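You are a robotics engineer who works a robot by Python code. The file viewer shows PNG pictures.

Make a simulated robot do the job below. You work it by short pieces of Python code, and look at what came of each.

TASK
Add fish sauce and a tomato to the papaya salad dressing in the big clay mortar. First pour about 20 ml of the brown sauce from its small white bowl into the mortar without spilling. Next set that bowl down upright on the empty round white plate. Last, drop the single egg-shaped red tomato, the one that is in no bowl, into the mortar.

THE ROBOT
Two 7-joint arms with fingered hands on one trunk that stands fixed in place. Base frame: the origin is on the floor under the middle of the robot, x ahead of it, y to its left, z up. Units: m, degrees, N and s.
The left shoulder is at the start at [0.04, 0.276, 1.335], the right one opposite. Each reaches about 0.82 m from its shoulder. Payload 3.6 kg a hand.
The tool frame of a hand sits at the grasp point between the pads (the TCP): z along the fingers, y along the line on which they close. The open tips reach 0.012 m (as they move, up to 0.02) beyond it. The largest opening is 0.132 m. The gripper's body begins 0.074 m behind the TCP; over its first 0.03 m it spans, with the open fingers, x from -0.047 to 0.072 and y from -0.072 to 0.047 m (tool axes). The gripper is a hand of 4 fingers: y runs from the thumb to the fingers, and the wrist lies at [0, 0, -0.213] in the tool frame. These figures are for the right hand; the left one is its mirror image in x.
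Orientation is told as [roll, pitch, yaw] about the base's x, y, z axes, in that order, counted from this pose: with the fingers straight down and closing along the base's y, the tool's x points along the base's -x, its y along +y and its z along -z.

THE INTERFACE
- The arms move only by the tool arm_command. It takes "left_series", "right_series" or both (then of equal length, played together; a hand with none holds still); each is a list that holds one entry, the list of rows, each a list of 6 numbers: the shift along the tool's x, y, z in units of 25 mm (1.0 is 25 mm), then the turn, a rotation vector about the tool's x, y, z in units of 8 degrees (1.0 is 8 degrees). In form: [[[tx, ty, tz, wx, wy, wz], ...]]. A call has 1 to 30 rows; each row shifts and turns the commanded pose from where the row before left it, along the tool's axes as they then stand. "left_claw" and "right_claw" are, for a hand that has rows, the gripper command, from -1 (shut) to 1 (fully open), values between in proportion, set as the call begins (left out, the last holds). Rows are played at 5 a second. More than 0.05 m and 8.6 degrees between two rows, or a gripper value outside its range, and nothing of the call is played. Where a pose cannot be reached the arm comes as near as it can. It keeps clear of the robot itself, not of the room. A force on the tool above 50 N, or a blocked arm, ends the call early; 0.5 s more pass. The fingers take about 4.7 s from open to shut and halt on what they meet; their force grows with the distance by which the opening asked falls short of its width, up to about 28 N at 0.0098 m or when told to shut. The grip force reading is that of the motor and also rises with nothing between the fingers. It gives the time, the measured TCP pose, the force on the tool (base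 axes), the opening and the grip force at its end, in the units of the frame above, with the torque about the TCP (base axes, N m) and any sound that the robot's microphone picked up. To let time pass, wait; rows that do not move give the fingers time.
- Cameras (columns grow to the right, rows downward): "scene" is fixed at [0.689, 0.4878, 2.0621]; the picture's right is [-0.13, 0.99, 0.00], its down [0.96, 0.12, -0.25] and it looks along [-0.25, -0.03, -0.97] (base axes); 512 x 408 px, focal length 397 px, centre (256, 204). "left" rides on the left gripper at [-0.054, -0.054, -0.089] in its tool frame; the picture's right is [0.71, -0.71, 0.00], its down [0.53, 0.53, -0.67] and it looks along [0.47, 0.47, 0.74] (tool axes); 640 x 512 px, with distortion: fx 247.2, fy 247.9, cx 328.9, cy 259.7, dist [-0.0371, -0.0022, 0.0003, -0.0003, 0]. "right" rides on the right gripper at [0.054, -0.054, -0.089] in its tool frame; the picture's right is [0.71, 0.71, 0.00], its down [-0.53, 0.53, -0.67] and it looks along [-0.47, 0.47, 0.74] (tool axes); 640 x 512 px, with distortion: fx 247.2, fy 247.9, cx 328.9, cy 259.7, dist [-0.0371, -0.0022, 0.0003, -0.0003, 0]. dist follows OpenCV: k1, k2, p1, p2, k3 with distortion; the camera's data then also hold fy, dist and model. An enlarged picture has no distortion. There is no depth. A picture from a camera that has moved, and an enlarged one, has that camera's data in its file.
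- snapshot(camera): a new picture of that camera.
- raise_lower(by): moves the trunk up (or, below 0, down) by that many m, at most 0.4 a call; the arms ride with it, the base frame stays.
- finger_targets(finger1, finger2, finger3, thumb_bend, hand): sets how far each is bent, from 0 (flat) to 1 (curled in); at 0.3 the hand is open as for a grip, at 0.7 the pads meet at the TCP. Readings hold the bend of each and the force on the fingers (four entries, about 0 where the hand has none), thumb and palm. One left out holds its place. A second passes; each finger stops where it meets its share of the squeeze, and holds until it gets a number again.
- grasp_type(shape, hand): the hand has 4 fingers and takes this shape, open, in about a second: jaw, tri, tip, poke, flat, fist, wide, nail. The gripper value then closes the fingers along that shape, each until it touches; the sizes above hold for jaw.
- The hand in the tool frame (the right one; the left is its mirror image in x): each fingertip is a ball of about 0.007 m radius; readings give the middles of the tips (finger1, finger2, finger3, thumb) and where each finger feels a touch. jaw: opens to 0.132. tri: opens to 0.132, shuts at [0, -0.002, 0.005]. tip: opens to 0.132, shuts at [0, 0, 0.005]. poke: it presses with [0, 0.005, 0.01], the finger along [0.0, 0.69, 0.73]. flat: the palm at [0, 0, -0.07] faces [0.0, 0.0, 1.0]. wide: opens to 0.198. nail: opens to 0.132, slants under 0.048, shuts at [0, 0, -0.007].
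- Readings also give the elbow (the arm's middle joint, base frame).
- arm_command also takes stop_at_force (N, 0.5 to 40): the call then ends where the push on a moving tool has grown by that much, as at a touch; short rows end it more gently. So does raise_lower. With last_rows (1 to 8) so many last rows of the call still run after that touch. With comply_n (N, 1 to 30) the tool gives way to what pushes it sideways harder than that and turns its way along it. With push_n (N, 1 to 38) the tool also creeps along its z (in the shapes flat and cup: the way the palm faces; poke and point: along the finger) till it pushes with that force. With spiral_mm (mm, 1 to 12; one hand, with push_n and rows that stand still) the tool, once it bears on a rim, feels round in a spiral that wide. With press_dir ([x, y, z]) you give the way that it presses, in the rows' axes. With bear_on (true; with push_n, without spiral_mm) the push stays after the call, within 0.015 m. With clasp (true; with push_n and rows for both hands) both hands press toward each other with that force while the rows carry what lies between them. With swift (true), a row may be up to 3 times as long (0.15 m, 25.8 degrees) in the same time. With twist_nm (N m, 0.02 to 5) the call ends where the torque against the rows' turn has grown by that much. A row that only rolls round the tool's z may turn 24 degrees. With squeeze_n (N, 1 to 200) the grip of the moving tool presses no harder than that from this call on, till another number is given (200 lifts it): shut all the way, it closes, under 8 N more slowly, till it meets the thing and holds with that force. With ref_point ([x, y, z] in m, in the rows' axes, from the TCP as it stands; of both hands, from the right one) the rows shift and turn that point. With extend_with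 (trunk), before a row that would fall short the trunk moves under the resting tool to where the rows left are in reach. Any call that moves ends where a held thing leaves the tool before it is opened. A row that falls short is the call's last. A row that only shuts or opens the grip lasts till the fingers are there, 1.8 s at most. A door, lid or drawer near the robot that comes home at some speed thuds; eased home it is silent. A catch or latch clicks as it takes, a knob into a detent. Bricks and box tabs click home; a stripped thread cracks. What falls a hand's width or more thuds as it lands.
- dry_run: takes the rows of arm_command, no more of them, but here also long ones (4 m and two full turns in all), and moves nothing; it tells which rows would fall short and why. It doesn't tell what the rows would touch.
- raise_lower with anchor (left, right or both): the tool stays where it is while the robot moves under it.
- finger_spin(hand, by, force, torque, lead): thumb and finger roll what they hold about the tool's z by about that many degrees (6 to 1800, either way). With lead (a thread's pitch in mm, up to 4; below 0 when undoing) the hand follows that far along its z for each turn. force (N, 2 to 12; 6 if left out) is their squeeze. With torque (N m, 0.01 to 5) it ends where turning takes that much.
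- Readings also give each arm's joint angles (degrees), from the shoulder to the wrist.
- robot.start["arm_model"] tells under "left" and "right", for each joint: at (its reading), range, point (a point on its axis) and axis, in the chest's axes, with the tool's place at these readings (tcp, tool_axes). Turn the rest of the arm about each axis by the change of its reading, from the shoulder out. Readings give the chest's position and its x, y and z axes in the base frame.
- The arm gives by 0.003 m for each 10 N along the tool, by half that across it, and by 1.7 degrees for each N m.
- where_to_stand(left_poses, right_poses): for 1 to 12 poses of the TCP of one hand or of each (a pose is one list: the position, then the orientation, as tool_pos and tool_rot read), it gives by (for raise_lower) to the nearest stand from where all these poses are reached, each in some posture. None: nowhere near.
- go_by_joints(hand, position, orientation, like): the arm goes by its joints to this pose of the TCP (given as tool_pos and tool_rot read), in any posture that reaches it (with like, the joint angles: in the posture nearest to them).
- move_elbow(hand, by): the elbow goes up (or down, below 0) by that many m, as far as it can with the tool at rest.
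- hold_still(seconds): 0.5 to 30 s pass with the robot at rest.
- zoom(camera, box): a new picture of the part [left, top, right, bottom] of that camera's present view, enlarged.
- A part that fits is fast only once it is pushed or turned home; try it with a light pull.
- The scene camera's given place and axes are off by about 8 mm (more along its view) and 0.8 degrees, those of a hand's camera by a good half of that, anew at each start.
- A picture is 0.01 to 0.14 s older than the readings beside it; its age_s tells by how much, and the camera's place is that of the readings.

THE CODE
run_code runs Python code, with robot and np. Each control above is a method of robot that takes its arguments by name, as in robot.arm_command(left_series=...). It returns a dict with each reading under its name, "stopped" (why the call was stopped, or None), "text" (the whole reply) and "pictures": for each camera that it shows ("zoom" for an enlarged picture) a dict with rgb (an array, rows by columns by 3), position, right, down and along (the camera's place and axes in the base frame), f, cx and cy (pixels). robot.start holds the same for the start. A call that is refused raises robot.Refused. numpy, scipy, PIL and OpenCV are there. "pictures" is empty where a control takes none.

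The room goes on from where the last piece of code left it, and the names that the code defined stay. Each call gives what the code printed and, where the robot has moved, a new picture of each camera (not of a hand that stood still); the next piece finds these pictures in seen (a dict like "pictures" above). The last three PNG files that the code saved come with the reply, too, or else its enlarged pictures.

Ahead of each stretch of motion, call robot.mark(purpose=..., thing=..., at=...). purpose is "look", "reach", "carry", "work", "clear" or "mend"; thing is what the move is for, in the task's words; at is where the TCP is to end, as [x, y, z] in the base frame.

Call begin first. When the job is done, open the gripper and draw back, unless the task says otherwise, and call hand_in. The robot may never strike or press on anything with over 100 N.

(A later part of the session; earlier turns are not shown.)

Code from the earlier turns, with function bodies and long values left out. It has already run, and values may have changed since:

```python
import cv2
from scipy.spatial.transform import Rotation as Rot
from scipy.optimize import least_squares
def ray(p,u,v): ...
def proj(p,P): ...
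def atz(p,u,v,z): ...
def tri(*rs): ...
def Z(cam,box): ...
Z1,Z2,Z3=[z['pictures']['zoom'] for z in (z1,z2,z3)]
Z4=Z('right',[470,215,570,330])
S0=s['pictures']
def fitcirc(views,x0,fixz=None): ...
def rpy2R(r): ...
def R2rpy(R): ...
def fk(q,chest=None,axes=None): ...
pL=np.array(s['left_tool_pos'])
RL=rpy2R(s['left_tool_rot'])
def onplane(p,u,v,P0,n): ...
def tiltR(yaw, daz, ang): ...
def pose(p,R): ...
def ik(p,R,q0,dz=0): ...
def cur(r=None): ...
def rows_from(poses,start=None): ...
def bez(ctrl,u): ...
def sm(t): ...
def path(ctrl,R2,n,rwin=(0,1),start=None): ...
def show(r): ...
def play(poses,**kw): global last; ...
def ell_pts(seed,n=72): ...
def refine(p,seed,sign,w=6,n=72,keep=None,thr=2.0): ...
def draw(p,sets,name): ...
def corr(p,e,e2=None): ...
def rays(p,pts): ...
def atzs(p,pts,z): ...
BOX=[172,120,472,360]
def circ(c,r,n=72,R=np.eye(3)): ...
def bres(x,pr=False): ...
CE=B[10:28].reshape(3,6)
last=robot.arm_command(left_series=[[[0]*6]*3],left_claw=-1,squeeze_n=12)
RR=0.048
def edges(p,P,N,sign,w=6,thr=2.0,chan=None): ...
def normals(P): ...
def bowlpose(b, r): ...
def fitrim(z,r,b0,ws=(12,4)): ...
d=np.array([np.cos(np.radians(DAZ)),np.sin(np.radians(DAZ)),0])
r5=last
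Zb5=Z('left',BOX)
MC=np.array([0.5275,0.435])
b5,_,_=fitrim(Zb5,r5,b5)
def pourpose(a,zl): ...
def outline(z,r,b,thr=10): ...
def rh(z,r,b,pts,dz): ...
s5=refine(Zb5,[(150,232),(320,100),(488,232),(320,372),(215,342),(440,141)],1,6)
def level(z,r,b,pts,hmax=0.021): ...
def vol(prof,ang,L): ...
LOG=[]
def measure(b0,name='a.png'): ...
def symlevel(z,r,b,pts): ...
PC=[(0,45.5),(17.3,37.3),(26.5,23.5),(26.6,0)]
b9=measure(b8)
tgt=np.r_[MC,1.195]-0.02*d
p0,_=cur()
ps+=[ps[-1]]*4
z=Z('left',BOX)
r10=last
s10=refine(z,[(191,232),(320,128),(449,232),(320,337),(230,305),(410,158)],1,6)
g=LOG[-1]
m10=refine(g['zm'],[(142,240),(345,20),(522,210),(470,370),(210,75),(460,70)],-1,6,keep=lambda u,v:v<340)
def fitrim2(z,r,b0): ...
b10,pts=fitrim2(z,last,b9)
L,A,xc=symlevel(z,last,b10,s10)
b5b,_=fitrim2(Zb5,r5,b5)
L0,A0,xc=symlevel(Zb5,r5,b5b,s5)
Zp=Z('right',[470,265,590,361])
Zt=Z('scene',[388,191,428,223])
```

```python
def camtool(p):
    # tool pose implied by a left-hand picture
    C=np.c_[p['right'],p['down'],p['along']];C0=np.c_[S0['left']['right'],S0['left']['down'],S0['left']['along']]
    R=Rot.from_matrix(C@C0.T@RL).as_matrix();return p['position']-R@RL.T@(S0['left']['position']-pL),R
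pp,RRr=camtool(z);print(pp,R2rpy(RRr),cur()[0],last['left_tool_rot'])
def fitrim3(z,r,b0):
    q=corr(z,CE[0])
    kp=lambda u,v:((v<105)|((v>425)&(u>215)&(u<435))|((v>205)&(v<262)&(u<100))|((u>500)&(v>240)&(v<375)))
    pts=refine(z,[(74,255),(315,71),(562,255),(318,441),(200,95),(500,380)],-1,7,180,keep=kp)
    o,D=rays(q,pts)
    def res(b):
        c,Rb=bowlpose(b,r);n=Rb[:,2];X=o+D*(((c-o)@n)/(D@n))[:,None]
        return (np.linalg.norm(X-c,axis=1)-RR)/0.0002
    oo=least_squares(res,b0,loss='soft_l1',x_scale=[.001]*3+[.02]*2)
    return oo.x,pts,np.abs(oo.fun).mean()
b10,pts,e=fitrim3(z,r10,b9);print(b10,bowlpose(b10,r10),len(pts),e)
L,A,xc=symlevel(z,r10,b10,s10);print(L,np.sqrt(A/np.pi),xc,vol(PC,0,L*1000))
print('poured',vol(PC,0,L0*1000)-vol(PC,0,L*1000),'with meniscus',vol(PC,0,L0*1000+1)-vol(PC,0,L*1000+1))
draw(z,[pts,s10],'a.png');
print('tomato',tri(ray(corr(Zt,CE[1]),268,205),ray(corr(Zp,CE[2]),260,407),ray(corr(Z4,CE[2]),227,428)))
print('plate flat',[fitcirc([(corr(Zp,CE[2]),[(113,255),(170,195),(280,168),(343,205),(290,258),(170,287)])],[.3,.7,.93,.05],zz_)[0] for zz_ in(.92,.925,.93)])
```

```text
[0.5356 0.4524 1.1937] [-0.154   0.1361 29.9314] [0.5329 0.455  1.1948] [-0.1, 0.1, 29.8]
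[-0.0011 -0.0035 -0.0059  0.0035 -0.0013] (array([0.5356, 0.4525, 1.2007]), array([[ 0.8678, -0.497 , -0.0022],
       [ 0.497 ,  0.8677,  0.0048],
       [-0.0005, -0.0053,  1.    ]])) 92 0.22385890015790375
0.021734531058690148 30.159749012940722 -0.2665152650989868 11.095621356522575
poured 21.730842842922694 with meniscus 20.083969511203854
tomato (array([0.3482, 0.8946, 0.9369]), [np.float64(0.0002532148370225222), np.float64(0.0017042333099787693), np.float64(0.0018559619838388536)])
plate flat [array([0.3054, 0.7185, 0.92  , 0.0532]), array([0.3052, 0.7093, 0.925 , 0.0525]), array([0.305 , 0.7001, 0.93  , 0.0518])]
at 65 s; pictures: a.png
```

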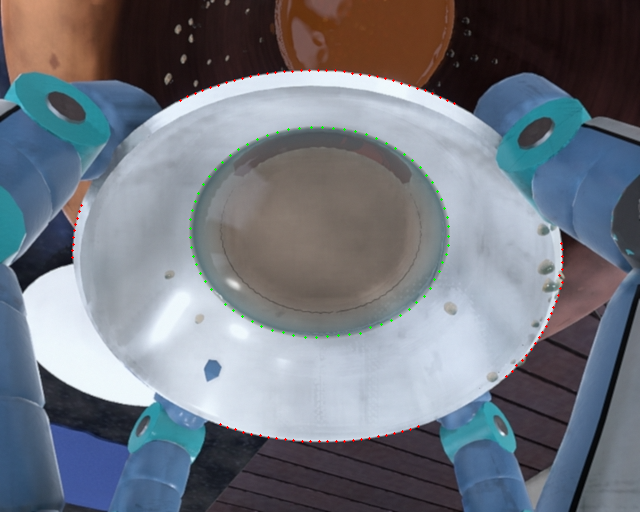

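```python
PL=np.array([0.3035,0.7135])
ps=path([[0.40,0.60,1.215],[*PL,1.2],[*PL,0.968]],rpy2R([0,0,30]),20)
P=np.array([p for p,_ in ps]);dist=np.linalg.norm(P[:,:2]-MC,axis=1)
print(np.c_[dist,P[:,2]].round(3).T, np.abs(np.diff(P,2,axis=0)).max()/0.04)
dr=robot.dry_run(left_series=[rows_from(ps)])['text'];print(dr)
assert P[dist<0.17,2].min()>1.185 and 'every row is in reach' in dr
robot.mark(purpose='carry',thing='small white bowl onto the round white plate',at=[0.3035,0.7135,0.951])
play(ps)
p0,Rc=cur()
ps=[(np.r_[p0[:2],p0[2]-0.0025*i],Rc) for i in range(1,11)]
play(ps,stop_at_force=2.5)
print([l for l in last['text'].split('\n') if not l.startswith(('left_','right_'))])
Zp2=Z('right',[470,265,590,361])
```

```text
[[0.023 0.03  0.045 0.065 0.09  0.119 0.151 0.186 0.221 0.256 0.287 0.313
  0.331 0.343 0.351 0.355 0.357 0.357 0.357 0.357]
 [1.195 1.196 1.198 1.199 1.201 1.201 1.2   1.197 1.19  1.177 1.158 1.133
  1.104 1.073 1.045 1.019 0.998 0.982 0.972 0.968]] 0.16679306815366723
every row is in reach
left fingertips at the last pose, as now bent (base frame): [[0.344, 0.737, 0.963], [0.28, 0.752, 0.964], [0.262, 0.69, 0.964], [0.327, 0.67, 0.964]]
stopped None
clock 73.2
left_tool_pos [0.3045, 0.7143, 0.9664]
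left_tool_rot [-0.2, 0.1, 30.0]
left_ft_force [-0.2, -0.2, -1.3]
left_moment [-0.02, 0.02, -0.01]
left_finger_gap 0.0825
left_finger_force 12.2
left_shape jaw
left_bend [0.45, 0.47, 0.46, 0.44]
left_finger forces [8.2, 11.1, 11.1, 0.0, 10.5, 0.0]
left_fingertips [[-0.0485, 0.0003, 0.006], [-0.0004, 0.0448, 0.0048], [0.0458, -0.0006, 0.0049], [0.0001, -0.0497, 0.0055]]
left_touch [[-0.0445, 0.0017, 0.0046], [-0.0007, 0.0414, 0.0031], [0.0428, -0.0008, 0.0033], [0.0008, -0.0483, -0.0076]]
left_joint angles [58.6, 107.6, -87.5, 76.3, -63.9, 67.2, -83.9]
left_elbow [0.0666, 0.5823, 1.2865]
chest position [0.0037, 0.0007, 1.1931]
stopped stopped in row 9 (left hand): the force on the tool changed by as much as was asked; the commanded pose now lies on the row's line, as far along as the tool got
clock 75.8
left_tool_pos [0.3034, 0.7134, 0.9528]
left_tool_rot [0.0, 0.0, 29.9]
left_ft_force [-0.6, -0.5, -0.7]
left_moment [0.0, 0.0, -0.01]
left_finger_gap 0.0816
left_finger_force 12.0
left_shape jaw
left_bend [0.45, 0.47, 0.46, 0.45]
left_finger forces [8.2, 11.7, 11.2, 0.0, 10.9, 0.0]
left_fingertips [[-0.0483, -0.0002, 0.0052], [-0.0004, 0.0448, 0.0048], [0.0458, -0.0006, 0.0049], [0.0001, -0.0497, 0.0055]]
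left_touch [[-0.0446, 0.0008, 0.0037], [-0.0001, 0.0408, 0.0025], [0.0418, -0.0003, 0.0027], [-0.0008, -0.0483, -0.0084]]
left_joint angles [57.0, 106.8, -88.1, 76.6, -63.6, 64.7, -83.8]
left_elbow [0.0691, 0.5834, 1.2797]
chest position [0.0036, 0.0004, 1.193]
['clock: 75.8', "left joints allow a turn about the tool's z of: [80.0, -250.0]", 'trunk travel left (down, up): [-0.47, 0.206]', 'chest position: [0.0036, 0.0004, 1.193]', 'chest axes: [[0.9999, 0.0, -0.0166], [0.0, 1.0, 0.0], [0.0166, 0.0, 0.9999]]', "stopped in row 9 (left hand): the force on the tool changed by as much as was asked; the commanded pose now lies on the row's line, as far along as the tool got"]
at 77 s; pictures: scene, left, 110_zoom.png
```

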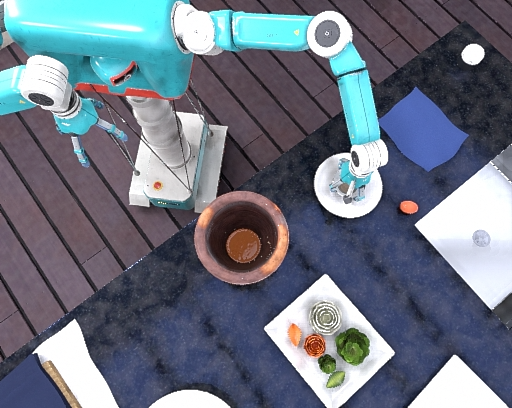

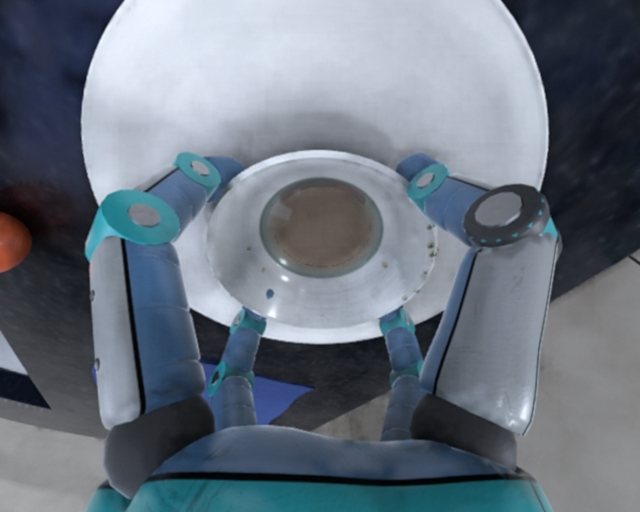

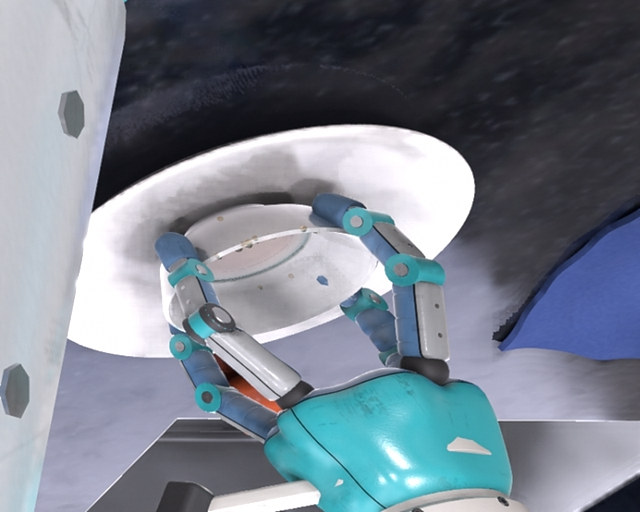

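```python
def redcontour(p,c0,step=8):
    a=p['rgb'].astype(float);k=((a[...,0]>a[...,2]*1.35+10)&(a[...,0]>85)).astype(np.uint8)
    k=cv2.morphologyEx(k,cv2.MORPH_OPEN,np.ones((5,5),np.uint8))
    cs,_=cv2.findContours(k,cv2.RETR_EXTERNAL,cv2.CHAIN_APPROX_NONE)
    c=max(cs,key=lambda c:cv2.pointPolygonTest(c,(float(c0[0]),float(c0[1])),True))
    return c[::step,0].astype(float)
def ellres(x,views):
    r=[];Rz=Rot.from_euler('z',x[5]).as_matrix();S=np.array([x[3],x[4],x[4]])
    for q,pts in views:
        o,D=rays(q,pts);o2=((o-x[:3])@Rz)/S;D2=(D@Rz)/S;D2/=np.linalg.norm(D2,axis=1)[:,None]
        r+=list((np.linalg.norm(np.cross(o2,D2),axis=1)-1)*x[4]/np.sqrt(len(pts)))
    return np.array(r)*1000
TV=[(corr(Zt,CE[1]),redcontour(Zt,(268,205))),(corr(Zp,CE[2]),redcontour(Zp,(260,407),4))]
oo=least_squares(ellres,[.348,.894,.937,.025,.0175,1.57],args=(TV,),x_scale=[.001]*5+[.05]);T=oo.x;print(T,np.degrees(T[5]),np.linalg.norm(oo.fun))
for a in (20,22,24,26,28,30,32):
    Rg=tiltR(18,243,a);pg=T[:3]-Rg[:,2]*0.008
    ps=path([cur()[0]+[0,0,0.09],pg-Rg[:,2]*0.13,pg],Rg,16,(0.15,0.85))
    print(a,robot.dry_run(left_series=[rows_from(ps)])['text'].split('\nleft fingertips')[0], ik(pg,Rg,np.array(last['left_joint angles']),-0.122)[0].round(0))
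```

```text
[0.3487 0.8939 0.9375 0.0253 0.0167 1.5147] 86.78461716313089 1.4993505370716425
20 left hand would fall short: row 14, 15 (row 14: the arm is stretched; short by 0.007 m and 0.0 degrees; no clear posture reaches the last pose from here; it does with the tool turned by [27.0, -14.0, 0.0] degrees about the base axes; with extend_with the robot looks for a place from which the rows are in reach) [  52.   77.  -91.   11.  -51.   59. -130.]
22 left hand would fall short: row 16 (row 16: the arm is stretched; short by 0.004 m and 0.0 degrees; the last pose is in reach with the trunk moved by -0.05 m; with extend_with the robot looks for a place from which the rows are in reach) [  52.   77.  -91.   11.  -51.   58. -130.]
24 every row is in reach [  50.   81.  -83.   19.  -60.   55. -125.]
26 every row is in reach [  49.   86.  -84.   30.  -62.   49. -119.]
28 every row is in reach [  48.   89.  -86.   36.  -64.   45. -114.]
30 every row is in reach [  48.   91.  -87.   41.  -66.   41. -110.]
32 every row is in reach [  49.   92.  -88.   45.  -69.   38. -106.]
at 84 s; pictures: scene
```

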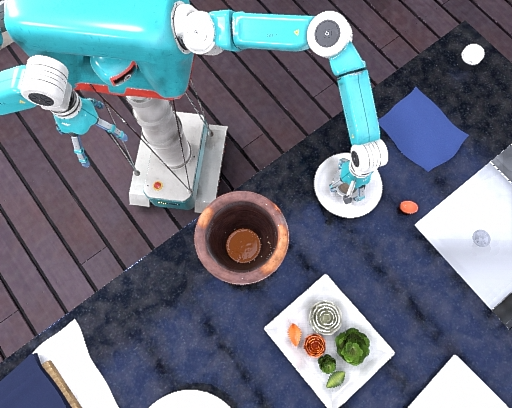

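```python
Rg=tiltR(18,243,26);pg=T[:3]-Rg[:,2]*0.008;pre=pg-Rg[:,2]*0.055
p0,Rc=cur()
ps=path([p0+[0,0,0.09],p0+[0,0,0.12],pre-Rg[:,2]*0.06,pre],Rg,16,(0.25,0.95))
rimP=circ([*PL,0.959],0.048,90);worst=[]
for p,R in ps:
    tips=np.array([[.063,0,.005],[-.063,0,.005],[0,.063,.005],[0,-.063,.005]])@R.T+p
    worst.append((np.linalg.norm(tips[:,None]-rimP,axis=2).min()-0.007,tips[:,2].min()-0.007))
print(np.array(worst).round(3).T)
dr=robot.dry_run(left_series=[rows_from(ps)])['text'];print(dr)
assert min(w[0] for w in worst)>0.005 and 'every row is in reach' in dr
robot.mark(purpose='clear',thing='small white bowl',at=[0.3035,0.7135,0.953])
last=robot.arm_command(left_series=[[[0]*6]],left_claw=0.7);print(last['left_finger_gap'],last['stopped'],last['left_finger forces'])
assert last['left_finger_gap']>0.106
robot.mark(purpose='reach',thing='egg-shaped red tomato',at=[float(x) for x in pg])
play(ps)
f=robot.snapshot(camera='left')['pictures']['left'];u,v=proj(corr(f,CE[0]),T[:3])[0]
Zt1=Z('left',[int(u-60),int(v-48),int(u+60),int(v+48)]);rt1=last
Zp3=Z('right',[470,265,590,361])
```

```text
[[0.01  0.008 0.012 0.024 0.041 0.057 0.068 0.07  0.066 0.059 0.054 0.053
  0.055 0.059 0.061 0.062]
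 [0.944 0.952 0.964 0.98  0.998 1.016 1.027 1.029 1.024 1.016 1.006 0.994
  0.983 0.973 0.966 0.963]]
every row is in reach
left fingertips at the last pose, as now bent (base frame): [[0.379, 0.883, 1.004], [0.32, 0.911, 1.004], [0.293, 0.86, 0.975], [0.352, 0.827, 0.974]]
0.1104 None [0.0, 0.0, 0.0, 0.0, 0.0, 0.1]
stopped None
clock 93.3
left_tool_pos [0.335, 0.8681, 0.9952]
left_tool_rot [19.2, -17.7, 15.1]
left_ft_force [0.1, -0.3, -0.2]
left_moment [0.01, 0.02, 0.01]
left_finger_gap 0.1104
left_finger_force 0.3
left_shape jaw
left_bend [0.36, 0.36, 0.36, 0.37]
left_finger forces [0.0, 0.1, 0.0, 0.0, 0.1, 0.0]
left_fingertips [[-0.0619, -0.0002, 0.0054], [-0.0004, 0.062, 0.0052], [0.0622, -0.0004, 0.0051], [0.0003, -0.0615, 0.0052]]
left_joint angles [52.2, 100.1, -82.7, 52.2, -71.8, 50.3, -105.9]
left_elbow [0.0963, 0.5881, 1.2522]
chest position [0.0036, 0.0005, 1.1931]
at 93 s; pictures: scene, left, 124_zoom.png, 125_zoom.png
```

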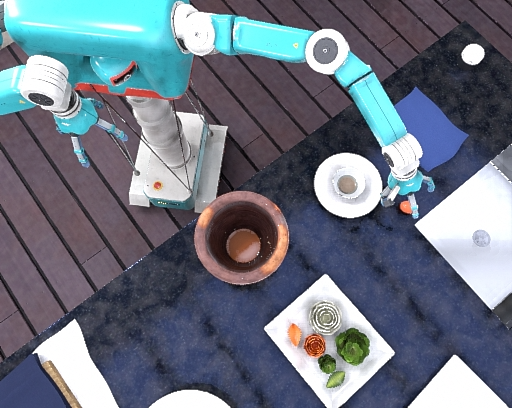

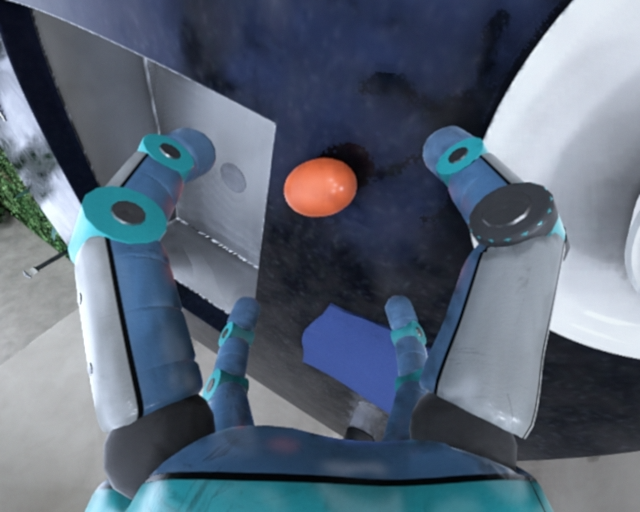

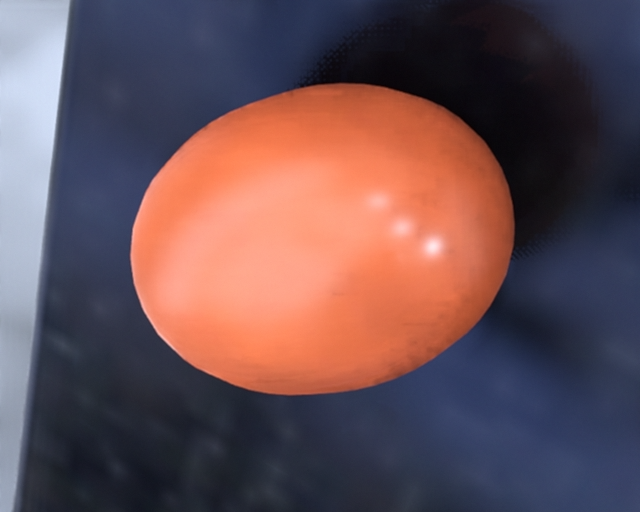

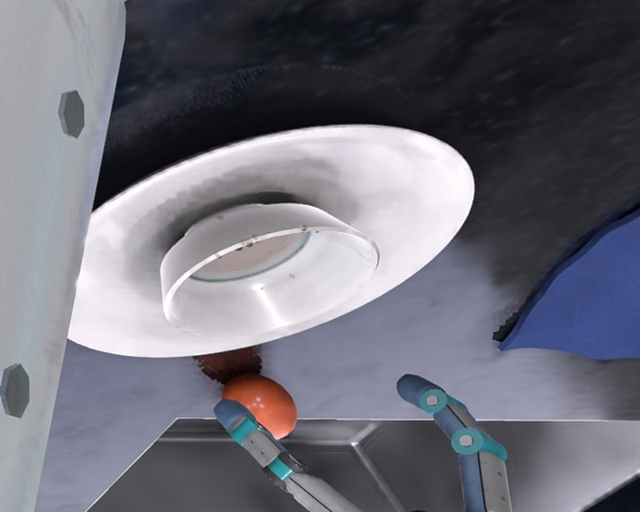

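```python
TV1=[(corr(Zt1,CE[0]),redcontour(Zt1,(320,240)))]
def res2(x):
    return np.r_[ellres(x[:6],TV1)*3,ellres(np.r_[x[:3]+x[6:9],x[3:6]],TV[:1])*3,ellres(np.r_[x[:3]+x[9:12],x[3:6]],TV[1:]),x[6:]/0.004]
oo=least_squares(res2,np.r_[T,np.zeros(6)],x_scale=[.001]*5+[.05]+[.001]*6);T1=oo.x;print(T1,np.degrees(T1[5]))
print('sink corner',tri(ray(corr(Z1,CE[1]),466,324),ray(corr(Zp,CE[2]),178,419),ray(corr(seen['left'],CE[0]),276,123)))
print('cloth corner',tri(ray(corr(Z1,CE[1]),509,163),ray(corr(Zp,CE[2]),499,348),ray(corr(seen['left'],CE[0]),331,305)))
print(camtool(Zt1)[0],cur()[0])
```

```text
[ 0.3505  0.8946  0.9366  0.0254  0.0176  1.4958 -0.002  -0.0005  0.0008
 -0.0011  0.0005  0.0001] 85.70163458593059
sink corner (array([0.3949, 0.9193, 0.9165]), [np.float64(0.0011818102319067973), np.float64(0.00033204024071402063), np.float64(0.00130816092615799)])
cloth corner (array([0.2254, 0.9568, 0.9197]), [np.float64(0.0019311119878546907), np.float64(0.001717262619578674), np.float64(0.0006851377150234149)])
[0.3362 0.8682 0.9928] [0.335  0.8681 0.9952]
at 93 s; pictures: none, as the robot has not moved
```

```python
TC=np.array([0.350,0.8945,0.937]);pg=TC-Rg[:,2]*0.0078
robot.mark(purpose='reach',thing='egg-shaped red tomato',at=[float(x) for x in pg])
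play(path([pg],Rg,13),left_claw=0.0,stop_at_force=4)
f=robot.snapshot(camera='left')['pictures']['left']
Zt2=Z('left',[200,135,440,327])
Zp4=Z('right',[480,300,587,386])
```

```text
stopped None
clock 96.4
left_tool_pos [0.3483, 0.8909, 0.9451]
left_tool_rot [18.8, -18.3, 15.3]
left_ft_force [-0.3, -0.4, 1.4]
left_moment [-0.1, -0.02, -0.01]
left_finger_gap 0.0657
left_finger_force 0.1
left_shape jaw
left_bend [0.5, 0.5, 0.5, 0.5]
left_finger forces [0.0, 0.0, 0.0, 0.1, 2.0, 0.1]
left_fingertips [[-0.0398, 0.0002, 0.0059], [-0.0005, 0.0394, 0.0043], [0.0393, 0.0003, 0.0043], [0.0, -0.039, 0.0048]]
left_touch [None, None, None, [0.0042, -0.0422, 0.0118]]
left_joint angles [47.4, 86.7, -80.3, 30.5, -63.7, 49.6, -118.2]
left_elbow [0.1447, 0.577, 1.1991]
chest position [0.003, 0.0016, 1.1925]
at 96 s; pictures: scene, left, 129_zoom.png, 130_zoom.png
```

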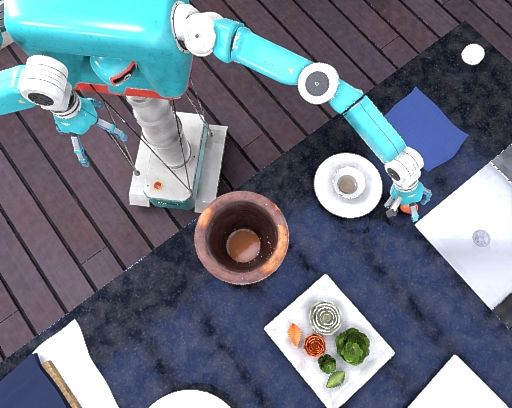

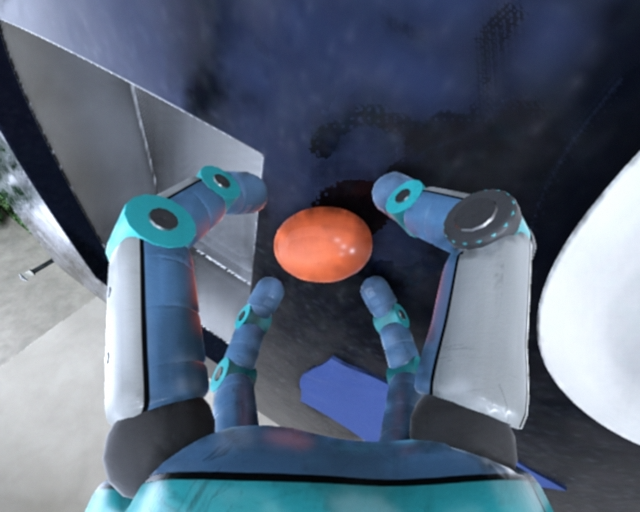

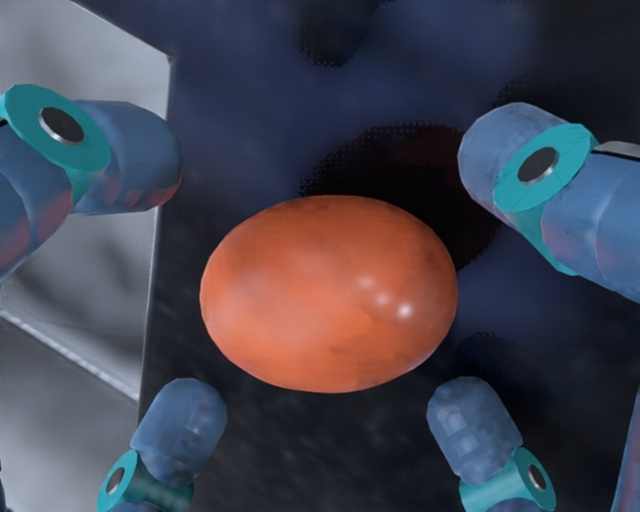

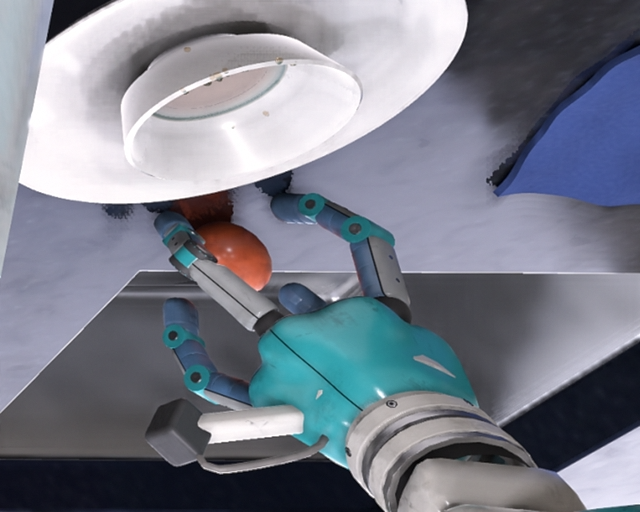

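```python
def tomtool(z,c0):
    v=[(corr(z,CE[0]),redcontour(z,c0))]
    pp,R=camtool(z)
    oo=least_squares(lambda x:ellres(np.r_[x[:3],T1[3:5],x[3]],v)*5,np.r_[pp+R[:,2]*.008,1.5],x_scale=[.001]*3+[.05],loss='soft_l1')
    return oo.x,R.T@(oo.x[:3]-pp)
w,t=tomtool(Zt2,(330,295));print(w,t)
assert np.hypot(t[0],t[1])<0.005 and t[2]<0.012
last=robot.arm_command(left_series=[[[0]*6]*3],left_claw=-1,squeeze_n=5);show(last)
Zt3=Z('left',[200,135,440,327])
```

```text
[0.3507 0.8945 0.9353 1.4884] [0.0001 0.0013 0.0086]
stopped None
clock 98.8
left_tool_pos [0.3486, 0.8918, 0.9434]
left_tool_rot [18.9, -18.2, 15.2]
left_ft_force [0.7, -0.7, -0.3]
left_mean force [0.06, -0.11, 0.43]
left_moment [-0.03, -0.01, 0.01]
left_finger_gap 0.0402
left_finger_force 5.2
left_shape jaw
left_bend [0.63, 0.57, 0.59, 0.58]
left_finger forces [2.8, 3.2, 4.2, 0.1, 3.4, 0.0]
left_fingertips [[-0.0198, -0.0004, 0.0047], [0.0006, 0.0291, 0.0053], [0.026, -0.0001, 0.0055], [0.0003, -0.0258, 0.0055]]
left_touch [[-0.015, 0.0008, 0.0053], [0.0, 0.0243, 0.006], [0.0212, -0.0008, 0.0039], [0.0008, -0.0216, 0.0037]]
left_joint angles [47.4, 86.3, -80.2, 29.8, -63.7, 49.6, -118.5]
left_elbow [0.1412, 0.5766, 1.1917]
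chest position [0.0034, 0.0021, 1.1925]
at 99 s; pictures: scene, left, 133_zoom.png
```

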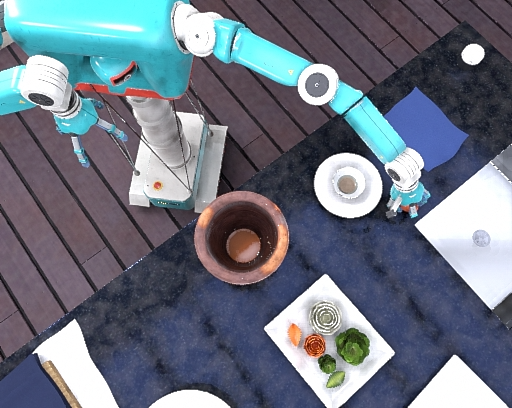

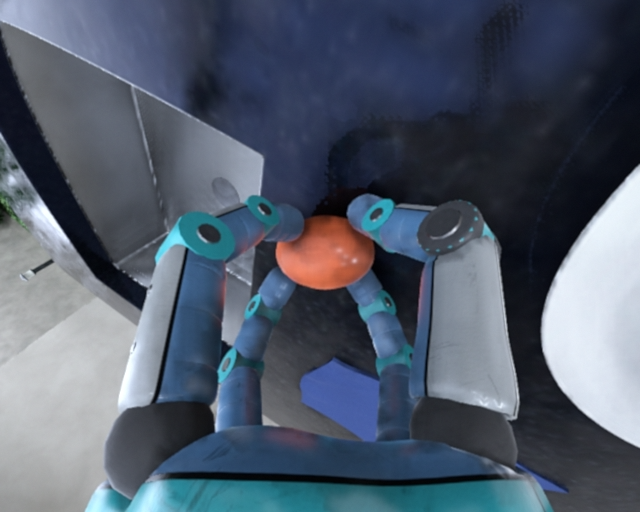

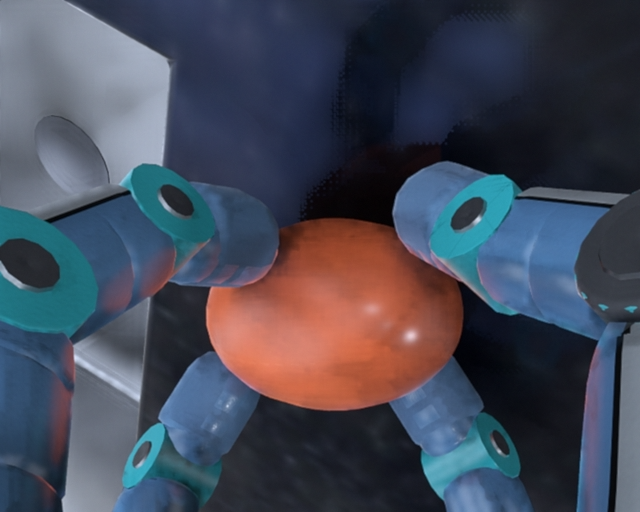

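```python
p0,Rc=cur();tgt=np.r_[MC,1.08]
ps=path([p0-Rg[:,2]*0.2,[0.42,0.66,1.28],[*MC,1.25],[*MC,1.2],tgt],rpy2R([0,0,18]),25,(0.15,0.75))
P=np.array([p for p,_ in ps]);dist=np.linalg.norm(P[:,:2]-MC,axis=1)
print(np.c_[dist,P[:,2]].round(3).T, np.abs(np.diff(P,2,axis=0)).max()/0.04)
ring=circ([*MC,1.12],0.098,120)
hp=[[0,0,.012],[-.054,-.054,-.089]]+[[r*np.cos(a),r*np.sin(a),z_] for a in np.arange(4)*np.pi/2 for r,z_ in[(.028,.005),(.043,-.012),(.055,-.04)]]
cl=[np.linalg.norm((np.array(hp)@R.T+p)[:,None]-ring,axis=2).min()-0.015-0.013 for p,R in ps];print(np.round(cl,3))
dr=robot.dry_run(left_series=[rows_from(ps)])['text'];print(dr)
assert min(cl)>0.01 and 'every row is in reach' in dr
robot.mark(purpose='carry',thing='egg-shaped red tomato into the mortar',at=[float(x) for x in tgt])
play(ps)
```

```text
[[0.49  0.487 0.481 0.473 0.462 0.448 0.429 0.406 0.379 0.348 0.313 0.276
  0.236 0.196 0.155 0.115 0.077 0.044 0.019 0.006 0.002 0.    0.    0.
  0.   ]
 [0.946 0.955 0.969 0.987 1.009 1.034 1.06  1.087 1.114 1.139 1.162 1.182
  1.198 1.21  1.218 1.219 1.214 1.201 1.18  1.153 1.129 1.108 1.093 1.083
  1.08 ]] 0.25689645710578746
[0.295 0.29  0.281 0.269 0.255 0.24  0.223 0.206 0.19  0.168 0.144 0.123
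 0.1   0.081 0.068 0.061 0.057 0.053 0.047 0.039 0.029 0.023 0.017 0.015
 0.015]
every row is in reach
left fingertips at the last pose, as now bent (base frame): [[0.545, 0.441, 1.075], [0.517, 0.462, 1.074], [0.501, 0.427, 1.074], [0.534, 0.41, 1.074]]
stopped None
clock 104.3
left_tool_pos [0.5267, 0.433, 1.0794]
left_tool_rot [0.0, -0.3, 17.8]
left_ft_force [-0.7, 0.7, -0.1]
left_moment [0.05, 0.0, 0.01]
left_finger_gap 0.0404
left_finger_force 5.3
left_shape jaw
left_bend [0.62, 0.57, 0.59, 0.58]
left_finger forces [2.8, 3.2, 4.3, 0.0, 3.8, 0.0]
left_fingertips [[-0.0198, -0.0004, 0.0047], [-0.0002, 0.0294, 0.0037], [0.026, -0.0001, 0.0055], [0.0003, -0.0258, 0.0055]]
left_touch [[-0.0153, 0.0005, 0.0049], [-0.0005, 0.0238, 0.0048], [0.0211, -0.0017, 0.0042], [0.0015, -0.0211, 0.0048]]
left_joint angles [86.0, 72.4, -75.9, 74.7, -79.3, 93.0, -51.4]
left_elbow [0.2432, 0.5056, 1.2724]
chest position [0.0047, 0.0013, 1.1933]
at 104 s; pictures: scene, left
```

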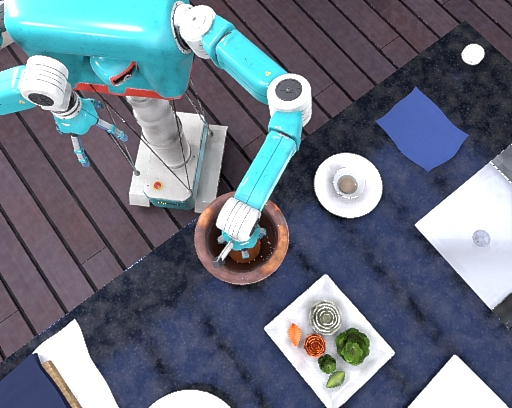

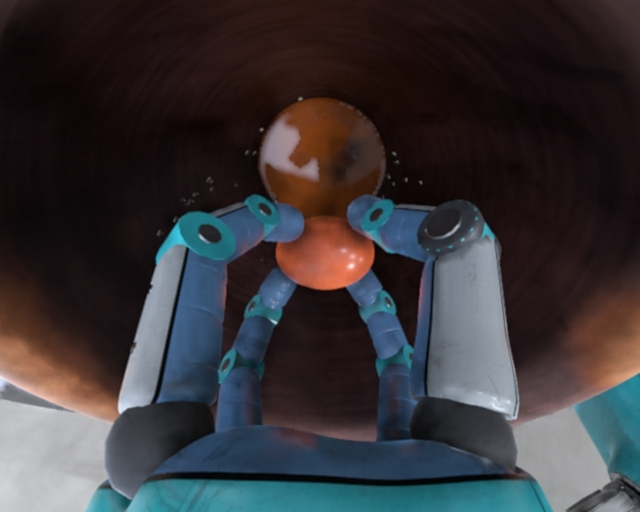

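```python
end=np.array([0.32,0.40,1.25])
robot.mark(purpose='clear',thing='egg-shaped red tomato',at=[float(x) for x in end])
last=robot.arm_command(left_series=[[[0]*6]],left_claw=0.0)
print(last['left_finger_gap'],last['stopped'],last['left_finger forces'],[l for l in last['text'].split('\n') if 'sound' in l or 'heard' in l or 'thud' in l])
assert last['left_finger_gap']>0.06 and max(last['left_finger forces'])<1
Zd=Z('left',[240,70,400,230])
p0,Rc=cur()
ps=path([[*MC,1.22],[*MC,1.26],[0.48,0.43,1.25],end],Rc,16)
P=np.array([p for p,_ in ps]);print(np.c_[np.linalg.norm(P[:,:2]-MC,axis=1),P[:,2]].round(3).T)
rows=rows_from(ps);dr=robot.dry_run(left_series=[rows])['text'];print(dr)
# fingers open at about 0.014 m/s in radius; check their clearance to the rim on the way
cl=[]
for i,(p,R) in enumerate(ps):
    rt=min(0.073,0.04+0.0145*(0.2*(i+1)+0.4))
    h=[[r*np.cos(a),r*np.sin(a),z_] for a in np.arange(4)*np.pi/2 for r,z_ in[(rt,.005),(min(rt+.014,.073),-.012),(.063,-.04)]]
    cl.append(np.linalg.norm((np.array(h)@R.T+p)[:,None]-ring,axis=2).min()-0.015-0.009)
print(np.round(cl,3))
assert min(cl)>0.008 and 'every row is in reach' in dr
play(ps,left_claw=1.0)
```

```text
0.0657 None [0.0, 0.1, 0.0, 0.0, 0.1, 0.1] []
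[[0.002 0.002 0.002 0.001 0.002 0.004 0.013 0.036 0.068 0.1   0.129 0.156
  0.178 0.195 0.207 0.21 ]
 [1.084 1.095 1.112 1.134 1.161 1.19  1.221 1.242 1.249 1.25  1.251 1.25
  1.25  1.25  1.25  1.25 ]]
every row is in reach
left fingertips at the last pose, as now bent (base frame): [[0.357, 0.413, 1.245], [0.308, 0.438, 1.245], [0.283, 0.389, 1.245], [0.332, 0.364, 1.245]]
[0.01  0.01  0.005 0.012 0.027 0.048 0.073 0.093 0.1   0.102 0.108 0.102
 0.102 0.104 0.107 0.108]
Traceback (most recent call last):
  File "code40", line 19, in <module>
    assert min(cl)>0.008 and 'every row is in reach' in dr
           ^^^^^^^^^^^^^^^^^^^^^^^^^^^^^^^^^^^^^^^^^^^^^^^
AssertionError
at 107 s; pictures: scene, left, 139_zoom.png
```

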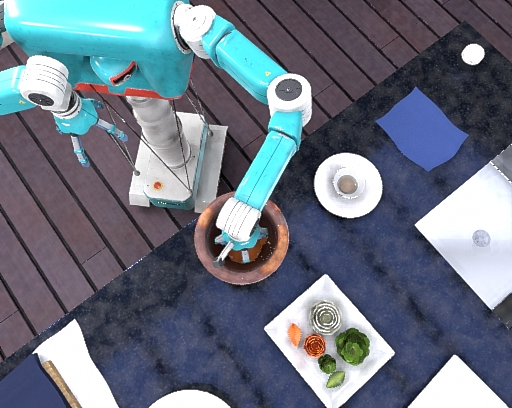

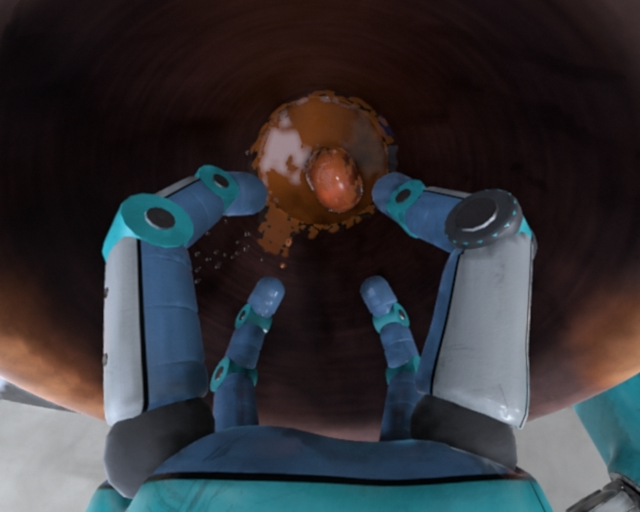

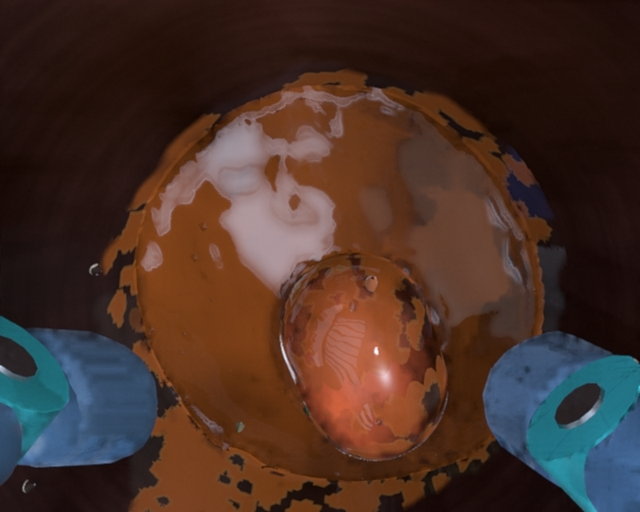

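```python
robot.mark(purpose='clear',thing='big clay mortar',at=[float(x) for x in end])
play(path([[*MC,1.19],[0.518,0.433,1.20]],Rc,8))
assert last['stopped'] is None
play(path([[0.47,0.425,1.25],end],Rc,12),left_claw=1.0)
Zf1=Z('scene',[175,125,405,308]);Zf2=Z('scene',[180,180,310,295]);Zf3=Z('right',[470,265,590,361])
```

```text
stopped None
clock 109.6
left_tool_pos [0.5176, 0.434, 1.199]
left_tool_rot [0.0, -0.3, 17.7]
left_ft_force [0.3, 0.1, -1.1]
left_moment [0.04, 0.0, 0.02]
left_finger_gap 0.0659
left_finger_force 0.1
left_shape jaw
left_bend [0.51, 0.5, 0.5, 0.5]
left_finger forces [0.1, 0.1, 0.0, 0.0, 0.1, 0.1]
left_fingertips [[-0.0384, -0.0007, 0.0051], [-0.0005, 0.0393, 0.0051], [0.039, 0.0001, 0.0049], [0.0002, -0.0388, 0.0056]]
left_joint angles [98.1, 71.0, -72.8, 65.6, -78.2, 108.1, -54.4]
left_elbow [0.2504, 0.4881, 1.3198]
chest position [0.0047, 0.0013, 1.1932]
stopped None
clock 112.2
left_tool_pos [0.3203, 0.3997, 1.2522]
left_tool_rot [0.0, -0.4, 17.8]
left_ft_force [-0.4, -0.9, 0.0]
left_moment [0.01, -0.02, -0.03]
left_finger_gap 0.1312
left_finger_force 0.0
left_shape jaw
left_bend [0.29, 0.3, 0.3, 0.29]
left_finger forces [0.1, 0.0, 0.1, 0.0, 0.0, 0.1]
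left_fingertips [[-0.0733, -0.0003, 0.0055], [-0.0007, 0.0726, 0.0064], [0.0737, -0.0001, 0.0049], [0.0001, -0.0722, 0.0054]]
left_joint angles [108.5, 98.6, -69.5, 110.1, -57.2, 113.1, -29.8]
left_elbow [0.1083, 0.5559, 1.3365]
chest position [0.0043, 0.0, 1.1911]
at 112 s; pictures: scene, left, 144_zoom.png, 145_zoom.png, 146_zoom.png
```

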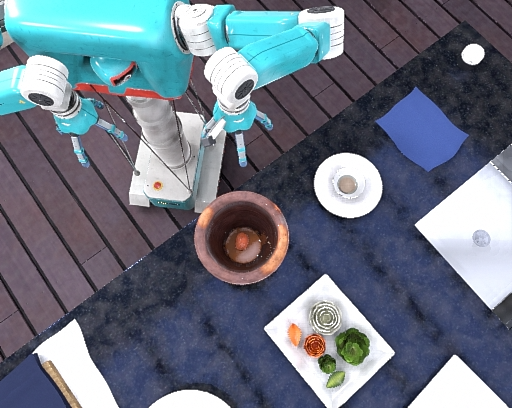

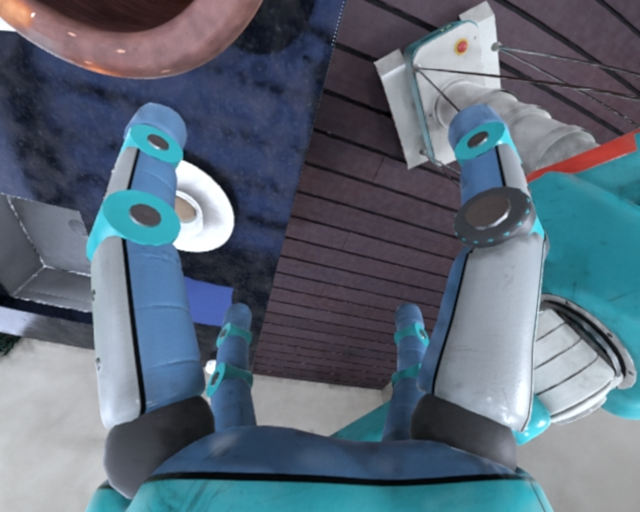

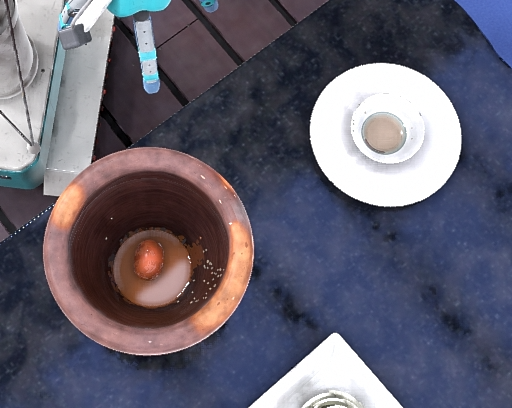

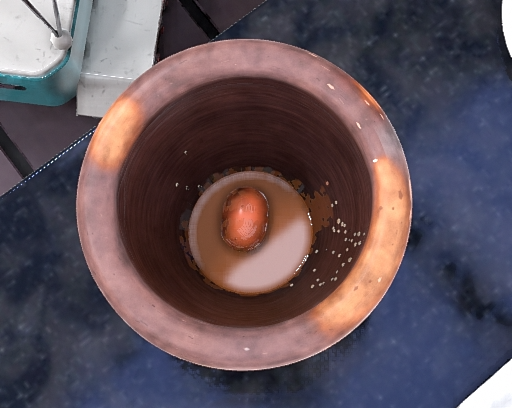

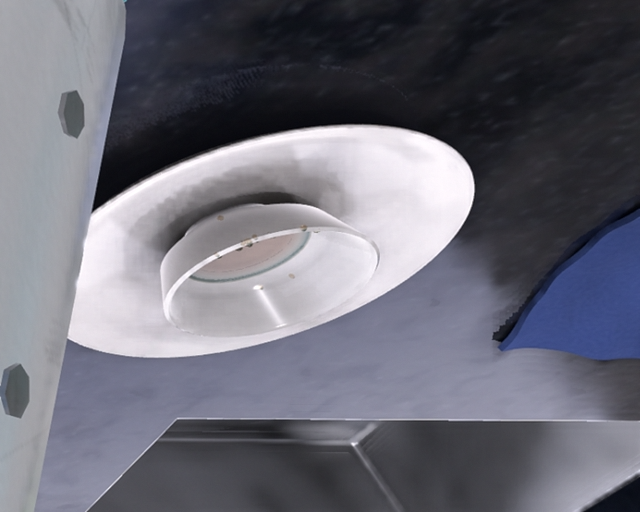

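Request:
hand_in()

```text
Handed in.
```

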